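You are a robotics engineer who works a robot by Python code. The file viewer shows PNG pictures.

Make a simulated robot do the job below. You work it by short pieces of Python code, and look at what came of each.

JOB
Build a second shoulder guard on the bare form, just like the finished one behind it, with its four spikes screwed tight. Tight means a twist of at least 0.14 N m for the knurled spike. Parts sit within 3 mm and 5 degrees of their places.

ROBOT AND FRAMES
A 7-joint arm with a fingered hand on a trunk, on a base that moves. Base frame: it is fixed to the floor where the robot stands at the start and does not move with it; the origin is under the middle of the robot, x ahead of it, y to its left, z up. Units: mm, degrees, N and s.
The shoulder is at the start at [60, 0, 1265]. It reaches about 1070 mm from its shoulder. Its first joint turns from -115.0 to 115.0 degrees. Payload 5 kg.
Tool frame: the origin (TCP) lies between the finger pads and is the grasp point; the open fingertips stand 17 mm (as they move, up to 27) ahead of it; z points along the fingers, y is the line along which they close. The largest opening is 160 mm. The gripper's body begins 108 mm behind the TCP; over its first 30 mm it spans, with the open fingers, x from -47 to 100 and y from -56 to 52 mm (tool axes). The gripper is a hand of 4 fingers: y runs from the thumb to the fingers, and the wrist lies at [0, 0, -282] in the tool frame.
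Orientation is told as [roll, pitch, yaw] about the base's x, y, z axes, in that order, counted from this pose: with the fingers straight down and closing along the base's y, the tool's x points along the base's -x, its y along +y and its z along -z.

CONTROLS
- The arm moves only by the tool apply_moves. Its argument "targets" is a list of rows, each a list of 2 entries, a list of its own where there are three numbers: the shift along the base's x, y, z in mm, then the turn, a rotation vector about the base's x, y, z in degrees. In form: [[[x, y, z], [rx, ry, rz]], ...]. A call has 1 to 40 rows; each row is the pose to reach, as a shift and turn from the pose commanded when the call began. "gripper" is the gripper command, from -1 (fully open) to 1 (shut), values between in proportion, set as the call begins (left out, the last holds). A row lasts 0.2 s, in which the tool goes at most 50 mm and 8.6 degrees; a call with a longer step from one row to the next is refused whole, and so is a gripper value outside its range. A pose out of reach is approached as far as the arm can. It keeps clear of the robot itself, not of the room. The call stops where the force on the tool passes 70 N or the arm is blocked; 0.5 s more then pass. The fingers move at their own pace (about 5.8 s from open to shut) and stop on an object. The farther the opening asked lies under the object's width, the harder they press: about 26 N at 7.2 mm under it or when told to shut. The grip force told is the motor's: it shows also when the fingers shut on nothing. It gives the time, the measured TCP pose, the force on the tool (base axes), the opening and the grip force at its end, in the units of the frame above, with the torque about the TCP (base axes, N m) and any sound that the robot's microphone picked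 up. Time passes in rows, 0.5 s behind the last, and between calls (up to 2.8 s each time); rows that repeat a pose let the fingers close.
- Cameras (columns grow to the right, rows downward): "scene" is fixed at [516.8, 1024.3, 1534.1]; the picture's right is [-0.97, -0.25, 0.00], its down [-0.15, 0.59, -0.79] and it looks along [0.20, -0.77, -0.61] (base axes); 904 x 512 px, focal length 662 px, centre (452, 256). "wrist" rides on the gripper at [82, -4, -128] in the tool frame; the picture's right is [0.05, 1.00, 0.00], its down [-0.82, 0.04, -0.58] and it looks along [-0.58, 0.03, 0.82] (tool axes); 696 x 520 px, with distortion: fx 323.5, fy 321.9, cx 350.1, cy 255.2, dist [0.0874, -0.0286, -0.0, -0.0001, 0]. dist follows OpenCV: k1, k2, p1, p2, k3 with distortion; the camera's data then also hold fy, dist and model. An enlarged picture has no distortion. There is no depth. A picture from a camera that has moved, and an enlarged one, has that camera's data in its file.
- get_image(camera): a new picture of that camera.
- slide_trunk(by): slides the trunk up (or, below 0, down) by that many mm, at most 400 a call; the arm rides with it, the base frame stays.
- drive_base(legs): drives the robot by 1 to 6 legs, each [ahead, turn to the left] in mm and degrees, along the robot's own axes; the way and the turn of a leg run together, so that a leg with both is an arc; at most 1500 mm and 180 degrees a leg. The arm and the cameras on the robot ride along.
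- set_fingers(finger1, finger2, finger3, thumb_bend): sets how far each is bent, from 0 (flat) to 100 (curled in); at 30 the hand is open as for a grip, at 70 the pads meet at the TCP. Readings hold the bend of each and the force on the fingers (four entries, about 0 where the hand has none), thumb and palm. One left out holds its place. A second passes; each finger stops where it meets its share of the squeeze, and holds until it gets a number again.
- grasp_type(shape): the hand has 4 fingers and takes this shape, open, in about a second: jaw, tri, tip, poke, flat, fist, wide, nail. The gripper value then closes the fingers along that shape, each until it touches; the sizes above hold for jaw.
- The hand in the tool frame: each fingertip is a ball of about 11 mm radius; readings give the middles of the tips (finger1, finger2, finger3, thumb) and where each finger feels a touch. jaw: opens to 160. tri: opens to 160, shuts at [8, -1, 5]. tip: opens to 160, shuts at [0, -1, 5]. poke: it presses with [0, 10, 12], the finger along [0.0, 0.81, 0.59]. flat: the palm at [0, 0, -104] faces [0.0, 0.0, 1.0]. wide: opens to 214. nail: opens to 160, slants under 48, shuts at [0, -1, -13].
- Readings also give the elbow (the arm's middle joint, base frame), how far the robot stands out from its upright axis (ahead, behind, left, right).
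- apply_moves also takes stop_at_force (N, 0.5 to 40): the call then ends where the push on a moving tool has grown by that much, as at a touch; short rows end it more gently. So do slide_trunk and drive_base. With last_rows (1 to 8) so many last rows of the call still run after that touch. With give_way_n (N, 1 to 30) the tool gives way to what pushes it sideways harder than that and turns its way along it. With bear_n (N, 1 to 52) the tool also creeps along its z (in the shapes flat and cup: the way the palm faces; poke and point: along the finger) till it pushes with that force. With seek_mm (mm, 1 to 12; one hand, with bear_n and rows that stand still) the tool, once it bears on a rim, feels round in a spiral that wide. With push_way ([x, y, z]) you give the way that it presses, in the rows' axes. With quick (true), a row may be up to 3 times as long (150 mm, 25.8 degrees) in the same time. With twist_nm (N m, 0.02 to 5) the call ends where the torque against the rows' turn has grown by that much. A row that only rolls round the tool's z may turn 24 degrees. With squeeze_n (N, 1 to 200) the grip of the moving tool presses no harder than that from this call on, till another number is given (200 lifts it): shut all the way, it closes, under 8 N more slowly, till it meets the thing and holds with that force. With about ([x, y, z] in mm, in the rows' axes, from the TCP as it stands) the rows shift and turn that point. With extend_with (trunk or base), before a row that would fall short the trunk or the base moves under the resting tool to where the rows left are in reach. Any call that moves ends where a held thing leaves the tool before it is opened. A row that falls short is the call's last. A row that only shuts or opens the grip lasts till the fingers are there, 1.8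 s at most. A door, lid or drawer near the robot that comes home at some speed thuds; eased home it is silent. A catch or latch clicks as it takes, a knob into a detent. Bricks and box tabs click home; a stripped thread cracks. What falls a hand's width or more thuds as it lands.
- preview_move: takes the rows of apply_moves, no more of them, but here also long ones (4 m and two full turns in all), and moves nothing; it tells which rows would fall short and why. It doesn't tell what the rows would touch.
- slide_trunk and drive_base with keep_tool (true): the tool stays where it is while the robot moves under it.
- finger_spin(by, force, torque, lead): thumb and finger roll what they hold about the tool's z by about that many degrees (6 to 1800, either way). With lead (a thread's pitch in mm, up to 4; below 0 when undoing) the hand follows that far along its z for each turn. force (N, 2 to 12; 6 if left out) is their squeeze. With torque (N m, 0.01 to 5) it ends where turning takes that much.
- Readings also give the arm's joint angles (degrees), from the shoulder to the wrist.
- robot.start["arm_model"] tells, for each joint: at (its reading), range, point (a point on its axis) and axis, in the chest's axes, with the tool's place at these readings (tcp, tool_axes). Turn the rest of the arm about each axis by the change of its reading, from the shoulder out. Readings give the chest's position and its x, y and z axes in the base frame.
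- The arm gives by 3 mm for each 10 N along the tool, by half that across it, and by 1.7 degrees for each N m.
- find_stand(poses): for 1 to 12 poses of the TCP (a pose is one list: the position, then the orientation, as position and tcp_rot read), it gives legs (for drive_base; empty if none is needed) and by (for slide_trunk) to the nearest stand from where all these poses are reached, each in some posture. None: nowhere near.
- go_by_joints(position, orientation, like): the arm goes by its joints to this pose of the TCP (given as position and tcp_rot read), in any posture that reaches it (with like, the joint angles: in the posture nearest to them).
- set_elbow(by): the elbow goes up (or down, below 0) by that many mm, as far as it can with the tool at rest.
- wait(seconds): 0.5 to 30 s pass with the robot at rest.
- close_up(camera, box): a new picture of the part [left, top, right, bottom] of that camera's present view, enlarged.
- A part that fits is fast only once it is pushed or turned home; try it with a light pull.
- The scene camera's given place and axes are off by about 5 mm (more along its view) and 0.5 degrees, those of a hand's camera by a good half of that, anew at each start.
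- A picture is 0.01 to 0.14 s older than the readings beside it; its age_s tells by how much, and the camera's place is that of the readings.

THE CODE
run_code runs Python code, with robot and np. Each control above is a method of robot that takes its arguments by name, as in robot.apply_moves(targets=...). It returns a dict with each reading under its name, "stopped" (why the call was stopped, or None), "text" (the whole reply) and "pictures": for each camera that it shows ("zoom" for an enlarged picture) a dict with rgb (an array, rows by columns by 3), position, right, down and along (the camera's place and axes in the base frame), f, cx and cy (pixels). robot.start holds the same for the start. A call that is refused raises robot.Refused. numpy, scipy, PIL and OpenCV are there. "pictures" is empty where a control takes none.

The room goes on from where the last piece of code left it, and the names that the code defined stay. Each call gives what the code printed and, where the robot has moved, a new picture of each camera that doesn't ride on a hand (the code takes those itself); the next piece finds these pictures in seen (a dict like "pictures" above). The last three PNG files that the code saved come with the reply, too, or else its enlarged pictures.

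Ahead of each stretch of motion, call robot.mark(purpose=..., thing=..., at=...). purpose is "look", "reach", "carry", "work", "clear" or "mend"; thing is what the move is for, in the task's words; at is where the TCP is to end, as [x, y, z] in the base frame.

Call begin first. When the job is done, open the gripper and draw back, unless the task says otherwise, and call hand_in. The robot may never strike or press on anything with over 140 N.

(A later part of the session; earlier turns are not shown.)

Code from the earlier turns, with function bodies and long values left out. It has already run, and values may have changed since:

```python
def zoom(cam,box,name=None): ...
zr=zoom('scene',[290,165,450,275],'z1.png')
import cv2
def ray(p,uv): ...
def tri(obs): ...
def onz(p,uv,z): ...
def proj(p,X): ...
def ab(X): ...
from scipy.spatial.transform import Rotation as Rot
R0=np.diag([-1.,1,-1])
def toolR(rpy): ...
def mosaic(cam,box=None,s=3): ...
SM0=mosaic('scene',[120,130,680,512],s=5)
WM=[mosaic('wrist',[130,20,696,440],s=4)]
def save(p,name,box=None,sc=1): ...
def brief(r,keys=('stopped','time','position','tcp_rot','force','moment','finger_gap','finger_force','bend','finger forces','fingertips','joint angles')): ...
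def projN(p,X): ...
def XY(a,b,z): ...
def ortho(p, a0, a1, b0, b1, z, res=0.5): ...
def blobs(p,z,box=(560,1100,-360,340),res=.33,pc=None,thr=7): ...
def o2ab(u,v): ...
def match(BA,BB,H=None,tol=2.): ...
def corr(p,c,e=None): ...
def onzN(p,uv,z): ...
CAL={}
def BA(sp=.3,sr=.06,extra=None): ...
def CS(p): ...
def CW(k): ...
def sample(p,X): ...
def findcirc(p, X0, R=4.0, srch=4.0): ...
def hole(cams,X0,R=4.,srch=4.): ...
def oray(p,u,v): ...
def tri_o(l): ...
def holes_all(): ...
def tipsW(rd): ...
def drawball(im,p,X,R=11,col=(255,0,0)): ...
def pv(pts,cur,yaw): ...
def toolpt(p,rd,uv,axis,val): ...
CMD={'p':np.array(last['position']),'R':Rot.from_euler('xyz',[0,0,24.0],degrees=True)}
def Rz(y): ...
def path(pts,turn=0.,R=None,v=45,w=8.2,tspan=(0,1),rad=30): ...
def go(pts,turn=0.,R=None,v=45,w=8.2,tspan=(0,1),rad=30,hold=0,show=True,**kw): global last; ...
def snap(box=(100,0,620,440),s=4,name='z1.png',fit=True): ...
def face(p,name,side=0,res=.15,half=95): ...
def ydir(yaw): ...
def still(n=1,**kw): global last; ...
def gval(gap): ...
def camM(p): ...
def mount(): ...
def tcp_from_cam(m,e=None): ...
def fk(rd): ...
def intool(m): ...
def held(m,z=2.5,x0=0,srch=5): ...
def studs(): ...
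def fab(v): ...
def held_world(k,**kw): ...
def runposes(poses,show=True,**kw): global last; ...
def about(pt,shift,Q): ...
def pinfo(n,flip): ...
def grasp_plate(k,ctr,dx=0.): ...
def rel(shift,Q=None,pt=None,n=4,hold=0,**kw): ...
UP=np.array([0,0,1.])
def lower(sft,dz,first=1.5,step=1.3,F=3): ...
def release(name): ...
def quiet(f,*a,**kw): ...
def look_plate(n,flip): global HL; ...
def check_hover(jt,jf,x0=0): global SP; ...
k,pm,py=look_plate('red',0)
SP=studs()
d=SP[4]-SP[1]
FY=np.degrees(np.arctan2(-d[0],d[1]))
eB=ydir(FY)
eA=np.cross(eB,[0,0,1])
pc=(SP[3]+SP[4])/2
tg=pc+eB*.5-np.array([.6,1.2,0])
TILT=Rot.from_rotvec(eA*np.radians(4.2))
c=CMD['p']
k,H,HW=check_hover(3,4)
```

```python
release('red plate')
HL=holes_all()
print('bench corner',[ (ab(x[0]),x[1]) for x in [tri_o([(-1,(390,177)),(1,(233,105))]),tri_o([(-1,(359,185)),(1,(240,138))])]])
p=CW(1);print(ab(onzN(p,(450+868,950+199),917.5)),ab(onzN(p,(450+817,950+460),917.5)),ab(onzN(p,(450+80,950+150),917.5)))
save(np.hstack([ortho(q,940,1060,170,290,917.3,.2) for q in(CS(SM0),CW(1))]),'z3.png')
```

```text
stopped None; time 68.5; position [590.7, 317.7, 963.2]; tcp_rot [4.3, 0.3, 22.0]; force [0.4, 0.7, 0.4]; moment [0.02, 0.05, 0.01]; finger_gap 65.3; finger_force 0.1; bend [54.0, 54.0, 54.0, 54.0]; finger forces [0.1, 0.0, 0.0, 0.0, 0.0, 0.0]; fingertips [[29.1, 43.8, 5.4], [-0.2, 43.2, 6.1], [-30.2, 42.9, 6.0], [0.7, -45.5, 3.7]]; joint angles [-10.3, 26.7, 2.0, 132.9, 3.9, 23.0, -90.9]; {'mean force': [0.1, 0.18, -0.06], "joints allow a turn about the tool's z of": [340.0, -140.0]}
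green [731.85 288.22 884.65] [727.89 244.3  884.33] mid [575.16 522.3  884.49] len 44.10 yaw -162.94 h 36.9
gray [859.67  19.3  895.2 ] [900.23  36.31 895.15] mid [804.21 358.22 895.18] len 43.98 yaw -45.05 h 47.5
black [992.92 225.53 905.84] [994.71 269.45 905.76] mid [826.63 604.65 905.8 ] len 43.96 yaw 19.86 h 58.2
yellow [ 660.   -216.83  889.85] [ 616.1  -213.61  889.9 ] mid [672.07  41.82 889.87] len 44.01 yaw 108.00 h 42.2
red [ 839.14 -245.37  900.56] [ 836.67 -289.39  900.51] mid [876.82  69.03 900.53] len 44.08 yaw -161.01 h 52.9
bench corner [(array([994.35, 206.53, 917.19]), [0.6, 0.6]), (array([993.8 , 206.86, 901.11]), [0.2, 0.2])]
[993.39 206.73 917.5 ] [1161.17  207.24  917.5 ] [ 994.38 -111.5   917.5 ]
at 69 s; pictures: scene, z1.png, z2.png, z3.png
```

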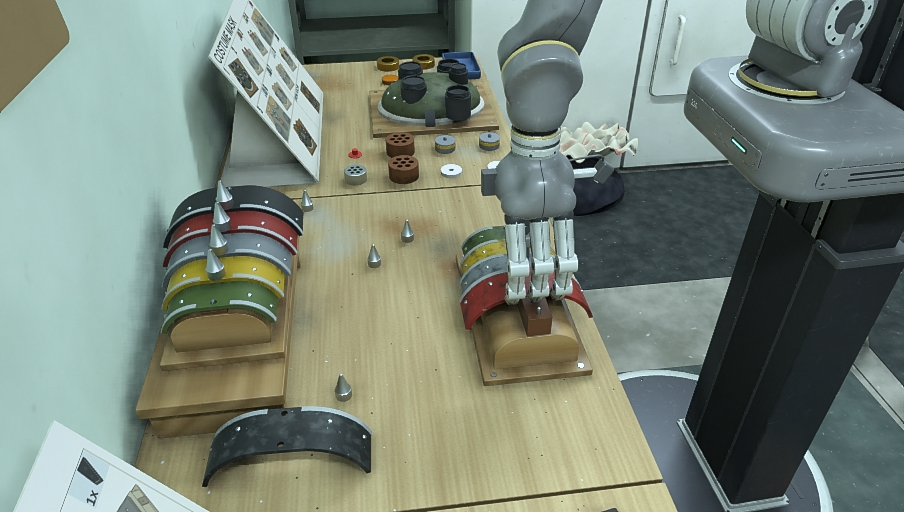

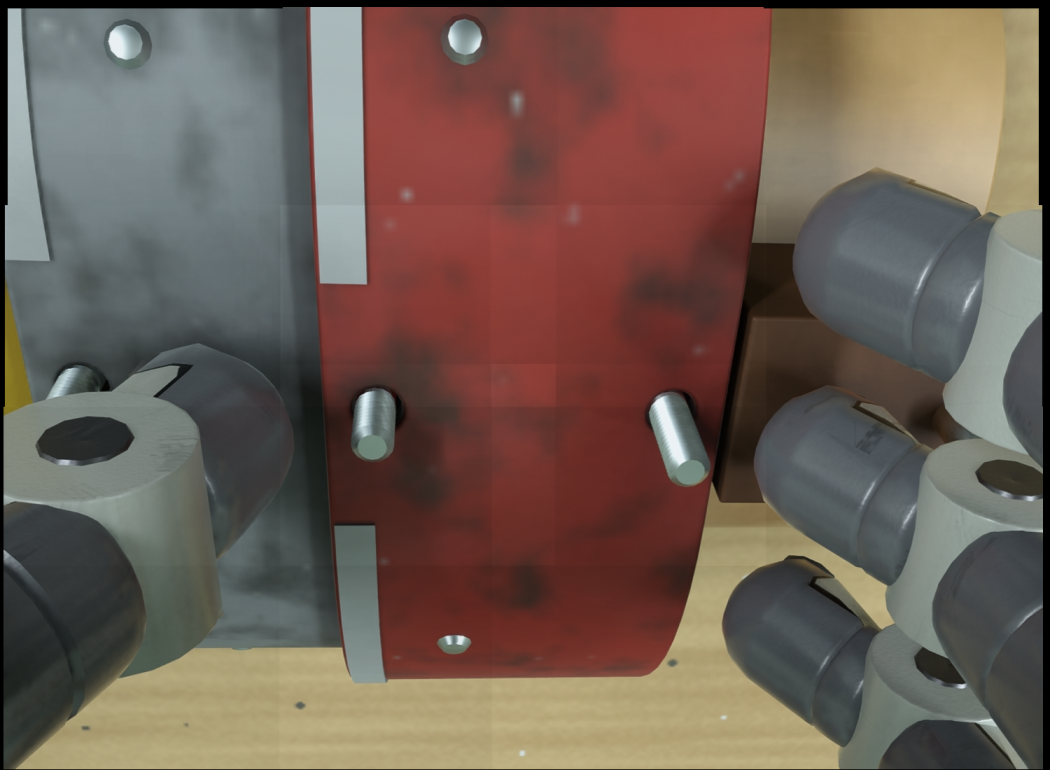

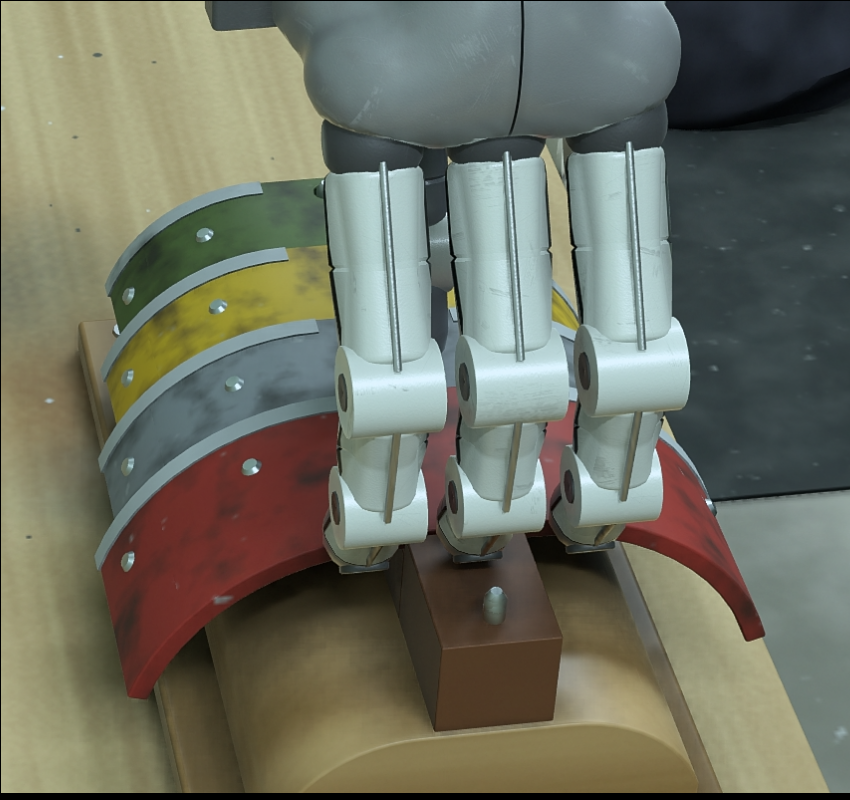

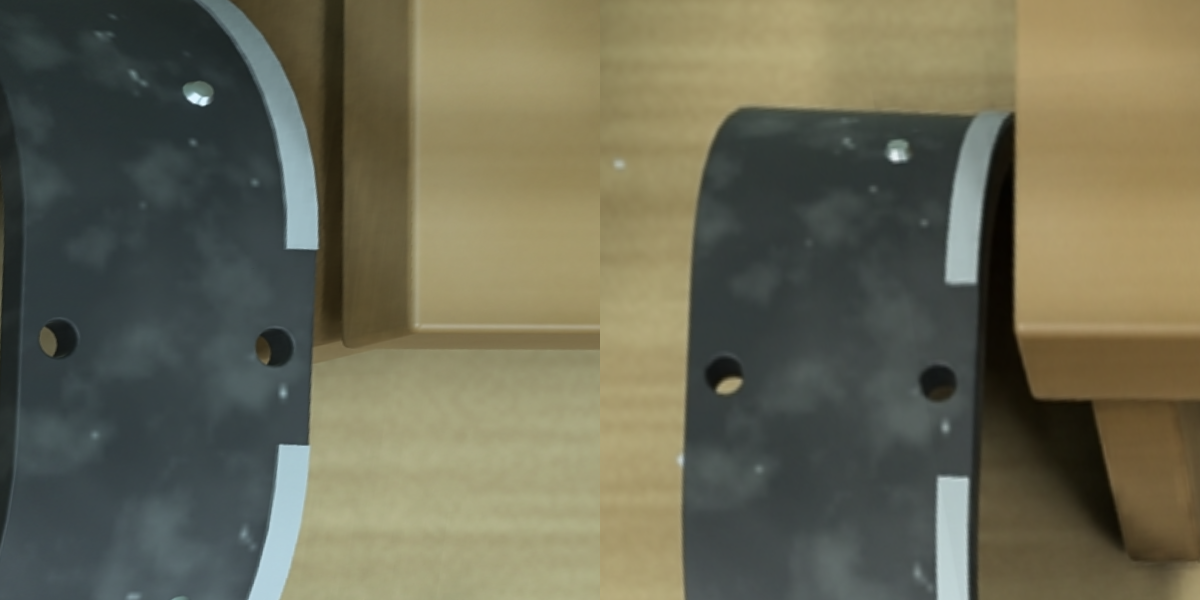

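```python
pm,py=pinfo('black',0)
LEAN=Rot.from_euler('y',-4,degrees=True)
Rb=Rz(py)*LEAN
gp=pm+Rz(py).apply([-16.5,0,0])
robot.mark(purpose='reach',thing='black plate',at=[float(gp[0]),float(gp[1]),float(gp[2]+3)])
c=CMD['p'];t_=gp-np.array([.8,1.5,0])
go([[c[0],c[1],1012],[t_[0],t_[1],1000],[t_[0],t_[1],gp[2]+42]],turn=py-FY,R=Rb,tspan=(.12,.75),v=35,rad=25)
k,pm,py=look_plate('black',0)
```

```text
14 rows; aim [810.31 597.54 947.8 ] [ 0.   -4.   19.86]
stopped None; time 71.8; position [809.4, 598.3, 947.5]; tcp_rot [-0.1, -3.8, 19.9]; force [-0.6, -0.8, 0.6]; moment [0.05, 0.0, -0.01]; finger_gap 65.9; finger_force 0.0; bend [54.0, 54.0, 54.0, 53.0]; finger forces [0.0, 0.0, 0.0, 0.1, 0.0, 0.1]; fingertips [[29.1, 43.8, 5.4], [-0.2, 43.2, 6.1], [-30.2, 42.9, 6.0], [0.7, -45.5, 3.7]]; joint angles [-24.0, 64.7, -4.2, 56.8, -15.1, 64.7, -82.5]; {"joints allow a turn about the tool's z of": [290.0, -100.0]}
image 15 matches 6 shift (np.float64(0.0), np.float64(0.0))
off [ 0.14  1.74 -0.85] [-0.11 -3.88 19.76] 19.875124867082608 to plate [-16.12  -5.34  41.25] z 847.5202065463994
at 72 s; pictures: scene, z1.png
```

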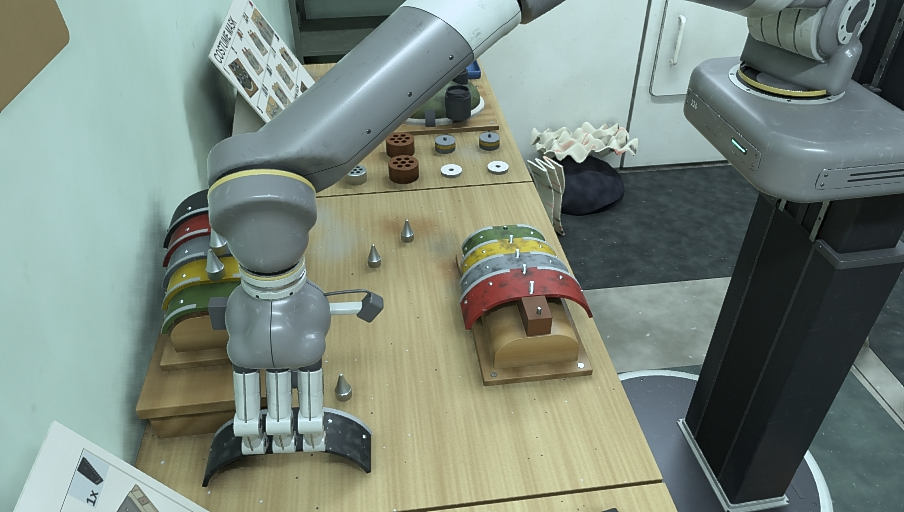

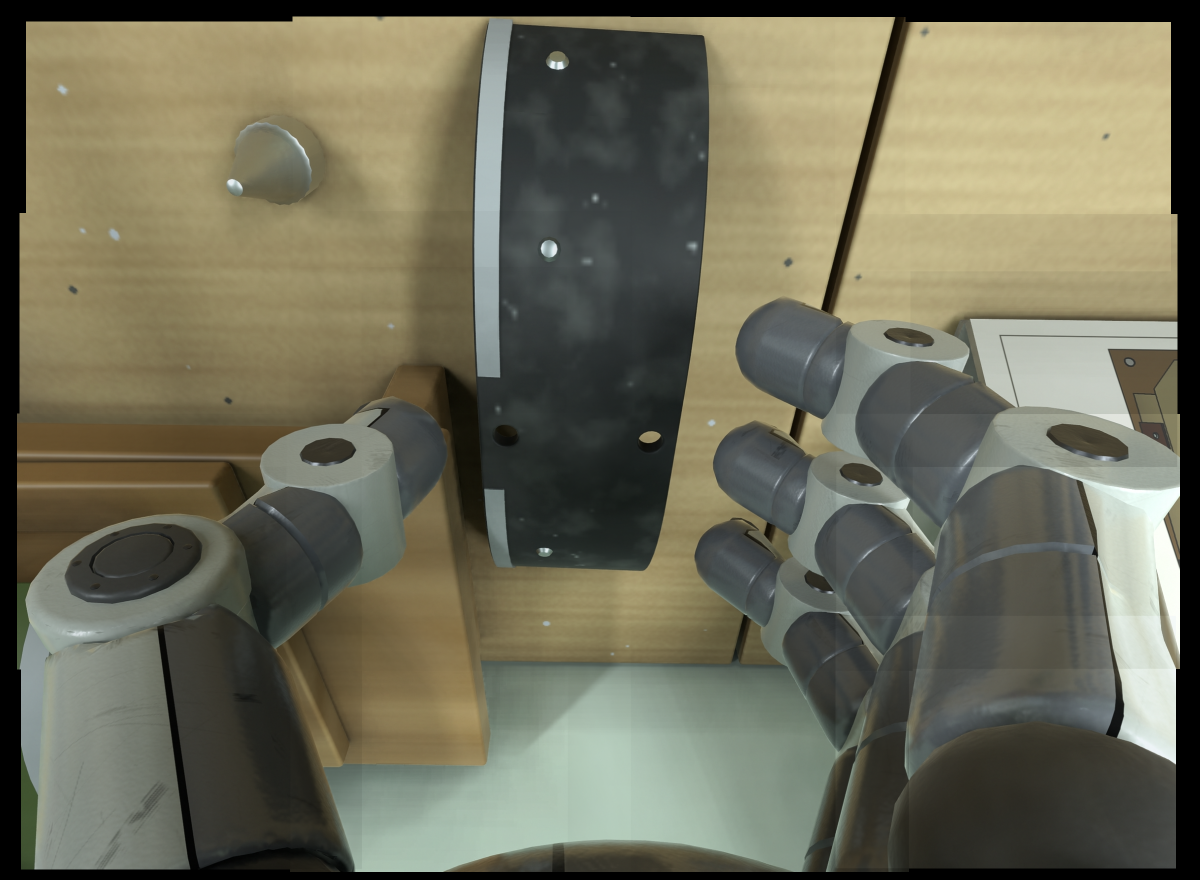

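```python
pos,rpy=tcp_from_cam(WM[k],CAL['E'][k]);off=pos-CMD['p']
print('thumb',ab(pos+toolR(rpy)@[0,-48,4]))
gp=pm+Rz(py).apply([-16.5,0,0])
r=go([gp+UP*1.8-off],v=10,gripper=gval(70),stop_at_force=4)
if not r['stopped']:
    r=still(1,gripper=gval(52),squeeze_n=4)
m=mosaic('wrist',[200,100,500,340],s=4);save(m,'z1.png',sc=.8);print(held(m,x0=-16))
```

```text
thumb [975.02 200.66 943.05]
5 rows; aim [810.91 597.27 908.35] [ 0.   -4.   19.86]
stopped None; time 73.8; position [810.6, 598.9, 907.7]; tcp_rot [-0.1, -4.0, 19.8]; force [-0.2, -0.8, -0.3]; moment [0.01, -0.03, 0.01]; finger_gap 70.5; finger_force 0.1; bend [52.0, 52.0, 52.0, 52.0]; finger forces [0.0, 0.1, 0.0, 0.0, 0.1, 0.0]; fingertips [[30.0, 46.7, 6.6], [0.0, 46.3, 5.9], [-29.4, 46.2, 5.6], [-0.5, -47.6, 3.8]]; joint angles [-23.7, 68.5, -3.7, 55.4, -14.5, 61.7, -81.3]; {"joints allow a turn about the tool's z of": [290.0, -100.0]}
stopped None; time 75.0; position [810.4, 598.8, 907.6]; tcp_rot [0.0, -4.0, 19.8]; force [0.1, -0.1, 0.2]; moment [0.05, 0.02, 0.03]; finger_gap 57.0; finger_force 4.7; bend [56.0, 56.0, 56.0, 56.0]; finger forces [1.3, 0.9, 1.2, 0.1, 3.3, 0.1]; fingertips [[30.0, 38.9, 7.4], [0.4, 38.4, 5.5], [-30.0, 39.3, 5.5], [0.2, -40.6, 3.0]]; joint angles [-23.7, 68.4, -3.7, 55.5, -14.5, 61.6, -81.3]; {'mean force': [-0.05, 0.01, -0.25], 'touch': [[30.3, 30.4, 7.2], [-0.7, 30.0, 5.8], [-30.1, 30.5, 6.6], [-0.1, -30.0, 3.8]], "joints allow a turn about the tool's z of": [290.0, -100.0]}
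[[-17.32 -21.8    4.02]
 [-16.97  22.25   4.02]]
at 75 s; pictures: scene, z1.png
```

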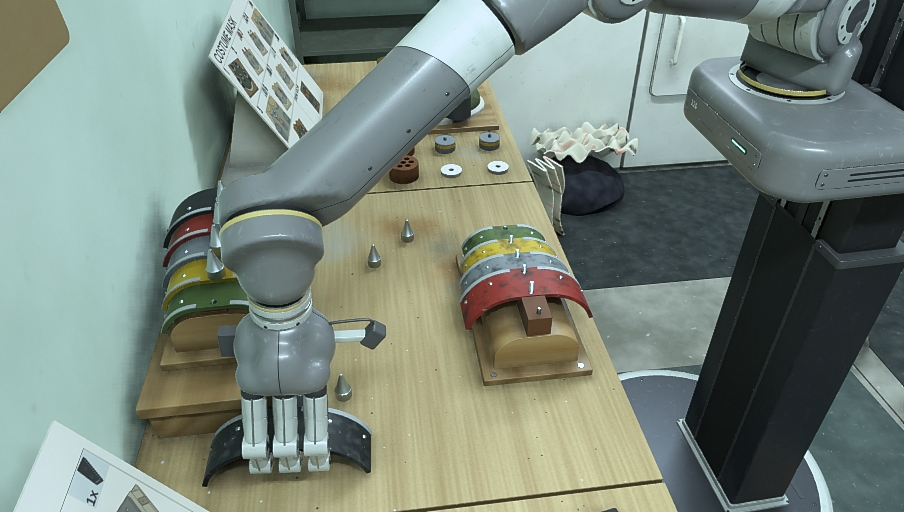

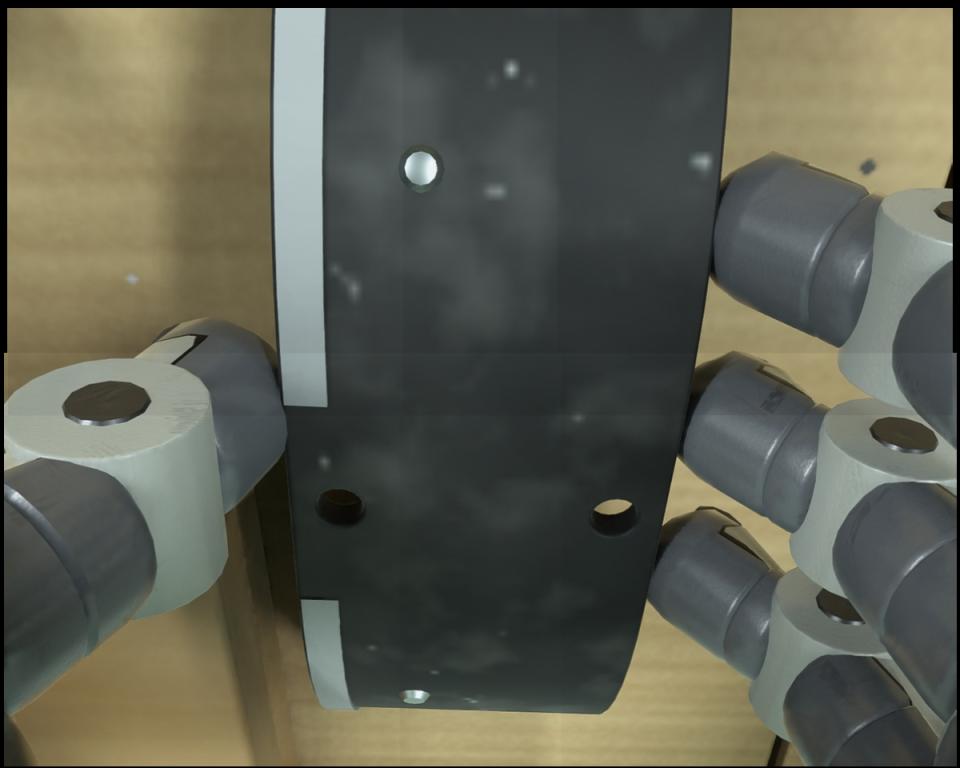

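```python
SP=studs();d=SP[4]-SP[1];FY=np.degrees(np.arctan2(-d[0],d[1]));eB=ydir(FY);eA=np.cross(eB,[0,0,1])
Re=Rot.from_rotvec(eA*np.radians(-3.8))*Rz(FY-.4)*LEAN
tg=SP[4]+UP*10.5-Re.as_matrix()@R0@np.array([-17.2,-22,3.4])-np.array([.6,1.8,0])
robot.mark(purpose='carry',thing='black plate',at=[float(tg[0]),float(tg[1]),960])
c=CMD['p'];w1=c+eB*12-eA*25;w1[2]=1000;w2=tg+eA*130;w2[2]=1038
r=go([w1,w2,[tg[0],tg[1],1038],tg],turn=FY-.4-py,R=Re,tspan=(.25,.8),v=26,rad=30)
k,H,HW=check_hover(4,5,x0=-17)
```

```text
21 rows; aim [557.75 351.97 971.67] [-3.81 -4.02 21.85]
stopped None; time 79.7; position [557.3, 354.4, 972.2]; tcp_rot [-3.8, -3.7, 22.1]; force [0.3, 0.6, -0.4]; moment [0.04, 0.03, 0.0]; finger_gap 56.1; finger_force 4.1; bend [56.0, 56.0, 56.0, 56.0]; finger forces [1.1, 1.3, 1.2, 0.0, 3.5, 0.0]; fingertips [[30.0, 38.9, 7.4], [0.4, 38.4, 5.5], [-30.0, 39.3, 5.5], [0.2, -40.6, 3.0]]; joint angles [-32.8, 25.2, -7.4, 133.6, -11.6, 23.1, -62.2]; {'touch': [[29.6, 28.3, 7.5], [-0.9, 29.1, 6.4], [-30.2, 29.3, 5.8], [-0.4, -30.6, 4.4]], "joints allow a turn about the tool's z of": [330.0, -150.0]}
image 16 matches 17 shift (np.float64(-2.0), np.float64(0.0))
tcp [558.09 353.6  971.11] [-3.84 -3.68 21.97] off [ 0.34  1.63 -0.56]
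[[-15.95 -22.4    2.5 ]
 [-16.    21.65   2.5 ]]
thumb-side hole [-1.58 -0.35 10.2 ] finger-side hole [-1.33 -0.4  13.92]
stud seen 1 [0.   0.27 0.  ] 7.1661987
stud seen 2 [0.18 0.04 0.  ] 6.643888
stud seen 3 [-0.43 -1.87  0.  ] 4.351855
stereo hole 0 [-0.92 -0.62  9.66] [0.2, 0.2] 5.7573333
stereo hole 1 [-0.45 -0.34 12.99] [0.1, 0.1] 3.6769502
at 80 s; pictures: scene, z1.png, z2.png
```

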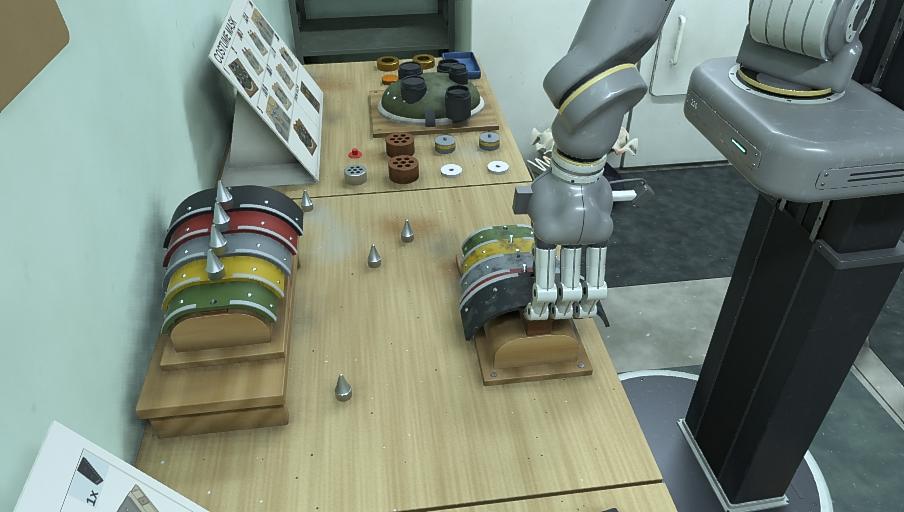

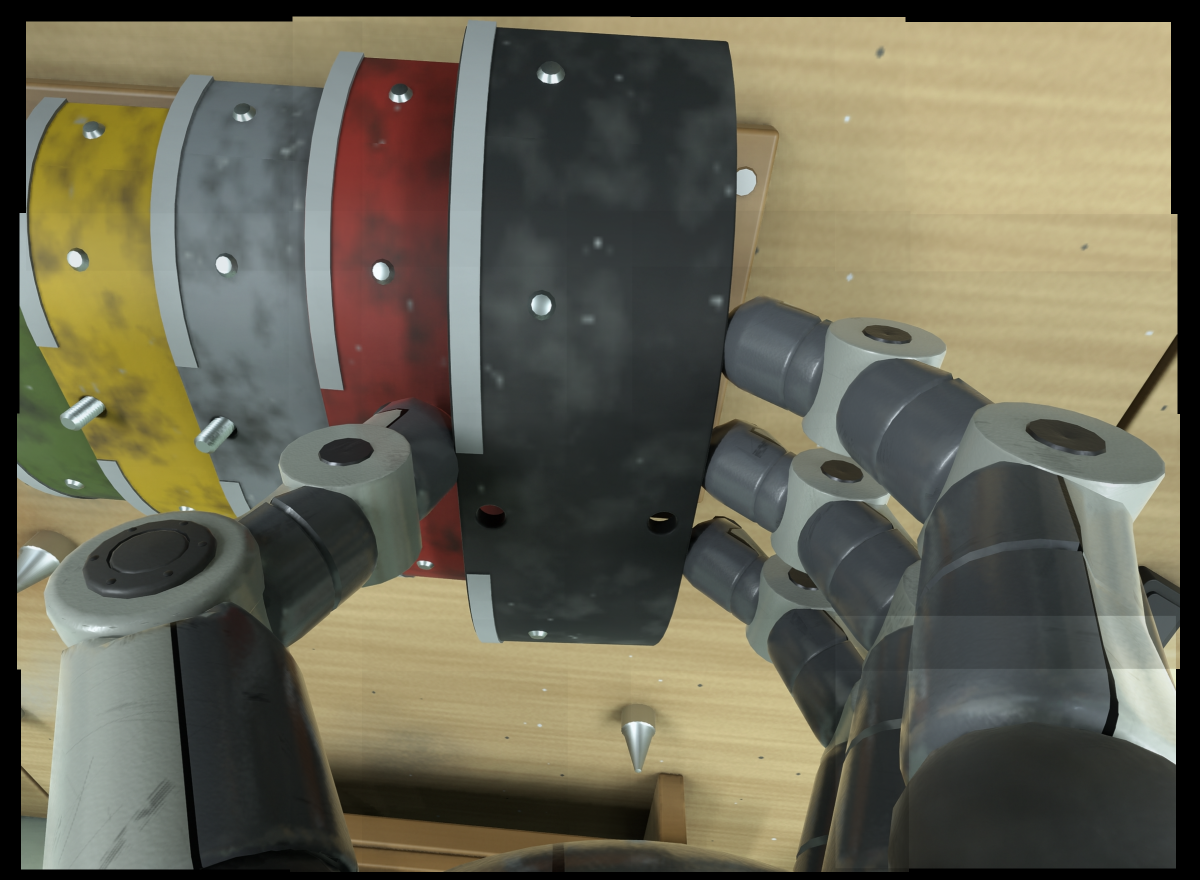

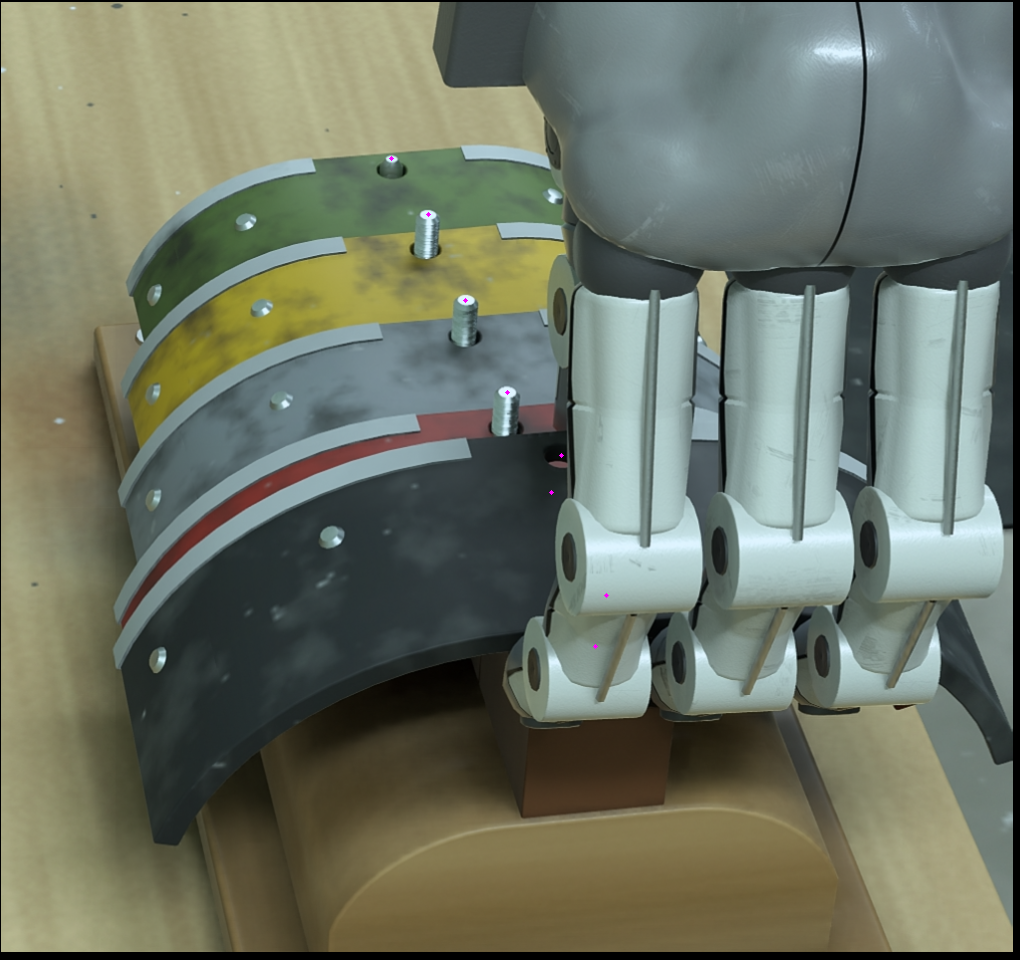

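```python
r=lower(eA*.85+eB*.6,10.7,first=2.5,step=1.5)
```

```text
8 rows; aim [558.31 352.85 960.97]
stopped stopped in row 8: the force on the tool changed by as much as was asked; the commanded pose now lies on the row's line, as far along as the tool got; time 82.1; position [556.6, 354.4, 961.7]; tcp_rot [-3.8, -3.7, 22.1]; force [0.7, -0.3, 1.5]; moment [-0.02, -0.01, -0.06]; finger_gap 56.2; finger_force 3.9; bend [56.0, 56.0, 56.0, 56.0]; finger forces [1.1, 1.4, 1.2, 0.1, 4.4, 0.0]; fingertips [[30.0, 38.9, 7.4], [0.4, 38.4, 5.5], [-30.0, 39.3, 5.5], [0.2, -40.6, 3.0]]; joint angles [-32.8, 26.8, -7.3, 133.3, -11.3, 21.6, -61.4]; {'touch': [[29.6, 28.9, 6.7], [-0.6, 29.2, 6.7], [-30.0, 28.8, 6.0], [1.4, -33.8, 7.5]], "joints allow a turn about the tool's z of": [320.0, -150.0], 'stopped in row 8': "the force on the tool changed by as much as was asked; the commanded pose now lies on the row's line, as far along as the tool got"}
at 82 s; pictures: scene, z1.png, z2.png
```

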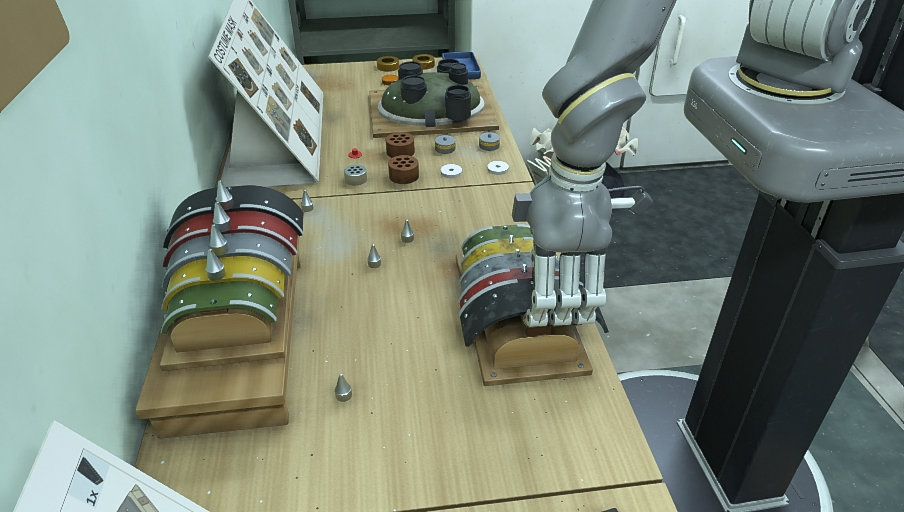

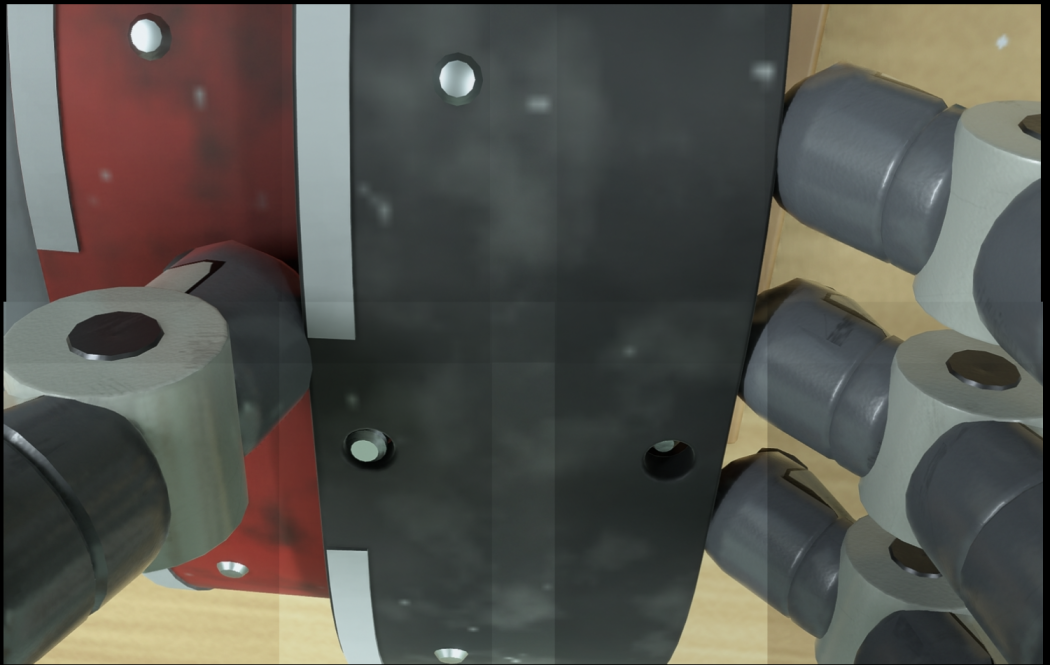

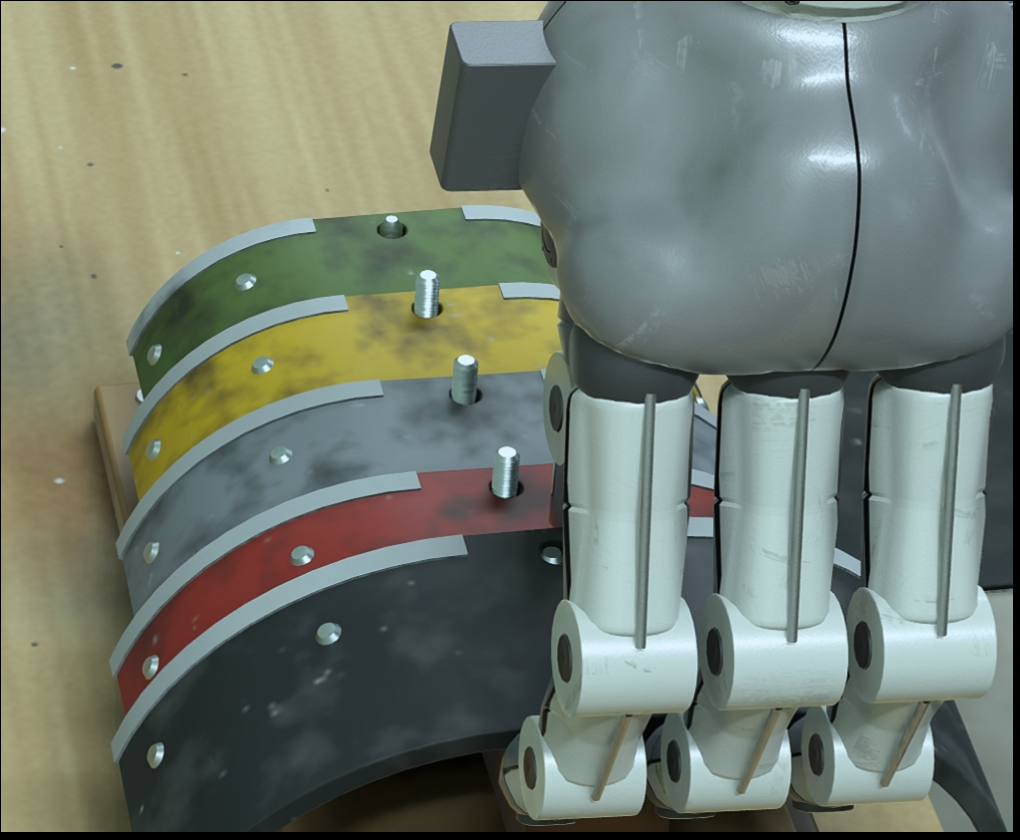

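```python
robot.mark(purpose='clear',thing='black plate',at=[float(x) for x in CMD['p']])
rel(UP*.8,n=2,gripper=gval(66))
m=mosaic('wrist',[200,100,500,320],s=5);save(m,'z1.png',sc=.7)
sh=mosaic('scene',[440,190,630,370],s=5);save(sh,'z2.png')
sd=mosaic('scene',[270,345,420,430],s=6);p=CS(sd)
TIP={}
for n_,l in {'D':[(-1,(442,329)),(1,(354,301))],'B':[(-1,(1029,439)),(1,(947,415)),(0,(925,381))],'A':[(-1,(1163,567)),(1,(1083,544)),(0,(1060,512))]}.items(): TIP[n_]=tri_o(l)[0]
TIP['C']=tri([(CS(zr),(149,118)),(CW(0),oray(WM[0],1319,134)),(CW(1),oray(WM[1],1340,167))])[0]
for n_,X in TIP.items(): print(n_,X,ab(X),X[2]-CAL['z'])
X=TIP['D'].copy();X[2]=CAL['z'];v=X-p['position'];v[2]=0;v/=np.linalg.norm(v);ex=np.cross(v,UP)
Z,Xx=np.meshgrid(np.arange(45,-15,-.1),np.arange(-20,20,.1),indexing='ij')
im=sample(p,X+Xx[...,None]*ex+Z[...,None]*UP).astype(np.uint8)
for z in range(0,45,5): cv2.line(im,(0,450-z*10),(60,450-z*10),(255,0,0),1);cv2.putText(im,str(z),(5,448-z*10),0,.4,(255,0,0))
for x in(-11,11): cv2.line(im,(200+x*10,500),(200+x*10,600),(255,0,0),1)
save(im,'z3.png')
```

```text
2 rows; aim [556.6 354.4 962.5]
stopped None; time 83.2; position [558.1, 354.8, 962.2]; tcp_rot [-3.8, -3.7, 22.1]; force [-0.1, 0.2, -0.1]; moment [0.0, 0.01, 0.0]; finger_gap 67.0; finger_force 0.1; bend [53.0, 53.0, 53.0, 53.0]; finger forces [0.1, 0.0, 0.0, 0.0, 0.1, 0.0]; fingertips [[30.4, 44.6, 6.7], [0.2, 44.0, 6.1], [-29.9, 44.3, 5.9], [-0.3, -46.1, 4.0]]; joint angles [-32.6, 26.7, -7.2, 133.5, -11.3, 21.5, -61.6]; {"joints allow a turn about the tool's z of": [320.0, -150.0]}
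D [800.62 496.32 888.46] [928.8  157.02 888.46] 40.44480851324522
B [855.97 221.74 888.46] [ 876.3  -118.11  888.46] 40.44497660783168
A [824.04 140.8  888.18] [ 816.16 -180.99  888.18] 40.16812653984755
C [1032.74   95.34  888.39] [ 992.21 -301.94  888.39] 40.372714086391966
at 83 s; pictures: scene, z1.png, z2.png, z3.png
```

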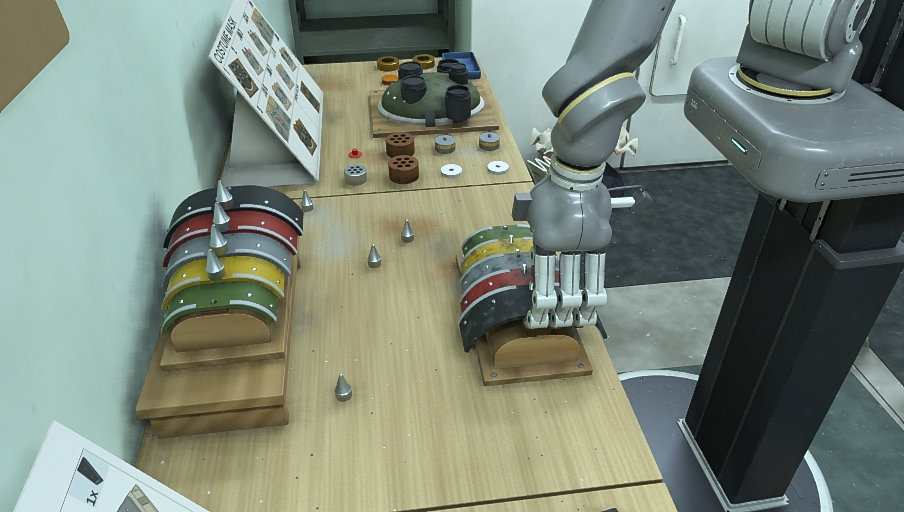

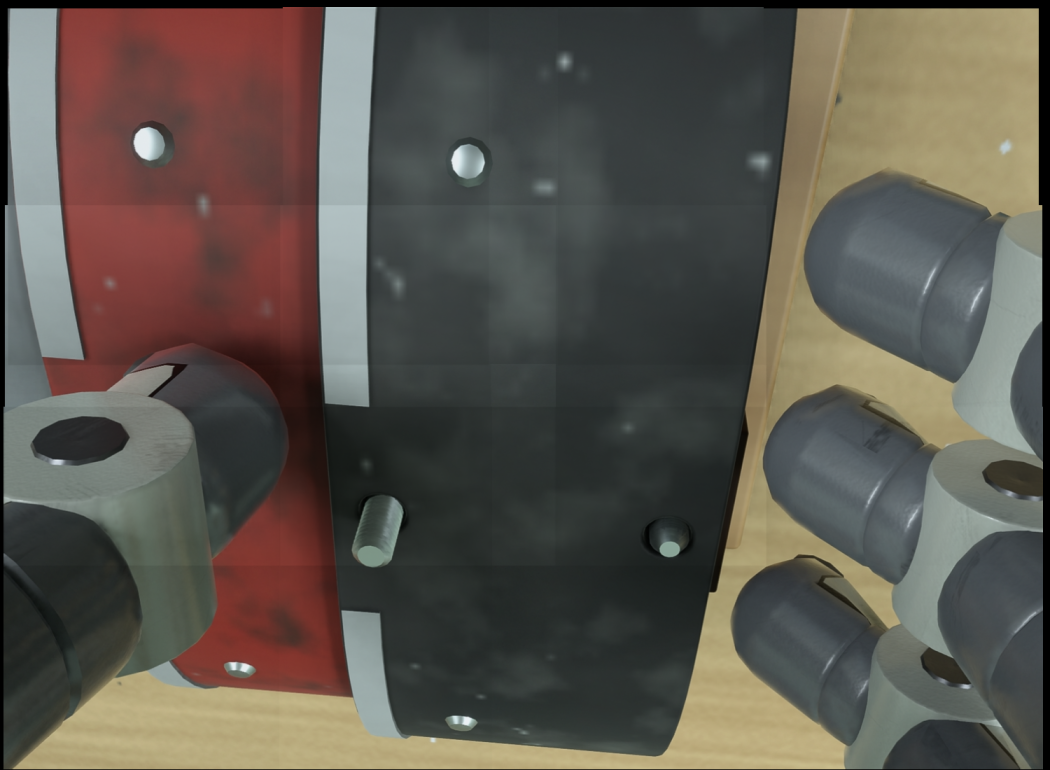

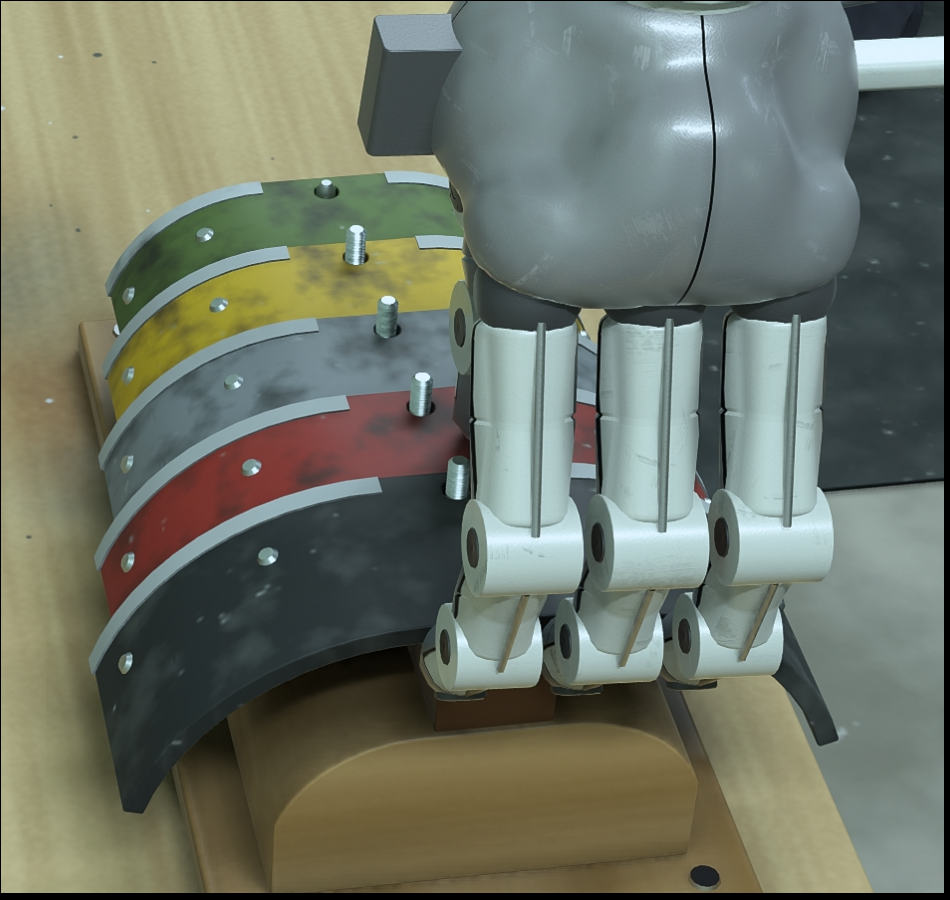

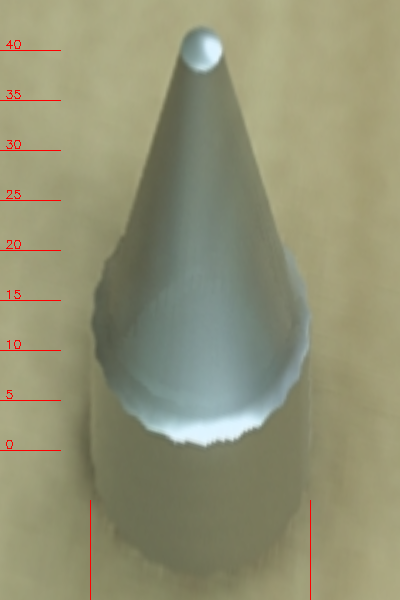

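```python
X=TIP['D']
robot.mark(purpose='reach',thing='spike',at=[float(X[0]),float(X[1]),868])
c=CMD['p']
go([c+UP*25,c+UP*48+eA*15],R=Rz(22),tspan=(.3,1),v=22,rad=15,show=False)
last=robot.grasp_type(shape='tip');brief(last)
t_=X-np.array([.5,1.7,0])
go([[t_[0],t_[1],990],[t_[0],t_[1],918]],v=20,rad=50,gripper=gval(38))
k=snap(box=(60,0,660,440),fit=False);quiet(BA,sp=.6,sr=.08)
sh=mosaic('scene',[250,280,440,440],s=5);save(sh,'z2.png')
SF=mosaic('scene',[440,200,630,370],s=6);save(SF,'z3.png')
```

```text
stopped None; time 85.4; position [571.1, 358.8, 1010.0]; tcp_rot [-0.2, -0.4, 21.8]; force [-0.4, -0.4, -0.2]; moment [0.01, -0.03, 0.01]; finger_gap 159.8; finger_force 0.0; bend [5.0, 30.0, 7.0, 31.0]; finger forces [0.1, 0.0, 0.0, 0.1, 0.0, 0.1]; fingertips [[30.6, 120.8, -12.2], [0.2, 89.6, 6.6], [-30.0, 116.3, -8.4], [0.3, -90.9, 5.2]]; joint angles [-22.8, 20.9, -1.2, 130.1, -8.0, 33.3, -75.1]; 
18 rows; aim [800.12 494.62 918.  ] [ 0.  0. 22.]
stopped None; time 89.5; position [801.7, 495.0, 918.4]; tcp_rot [-0.1, -0.3, 21.8]; force [0.1, 0.3, -0.2]; moment [0.01, 0.0, 0.02]; finger_gap 39.8; finger_force 0.0; bend [2.0, 60.0, 3.0, 60.0]; finger forces [0.1, 0.0, 0.1, 0.0, 0.0, 0.0]; fingertips [[29.7, 124.6, -15.1], [-0.3, 29.8, 5.9], [-29.9, 120.8, -12.1], [0.1, -32.8, 3.4]]; joint angles [-16.1, 58.0, -0.9, 75.5, -13.5, 53.9, -86.9]; {"joints allow a turn about the tool's z of": [310.0, -100.0]}
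image 17 matches 11 shift (np.float64(0.0), np.float64(0.0))
at 90 s; pictures: scene, z1.png, z2.png, z3.png
```

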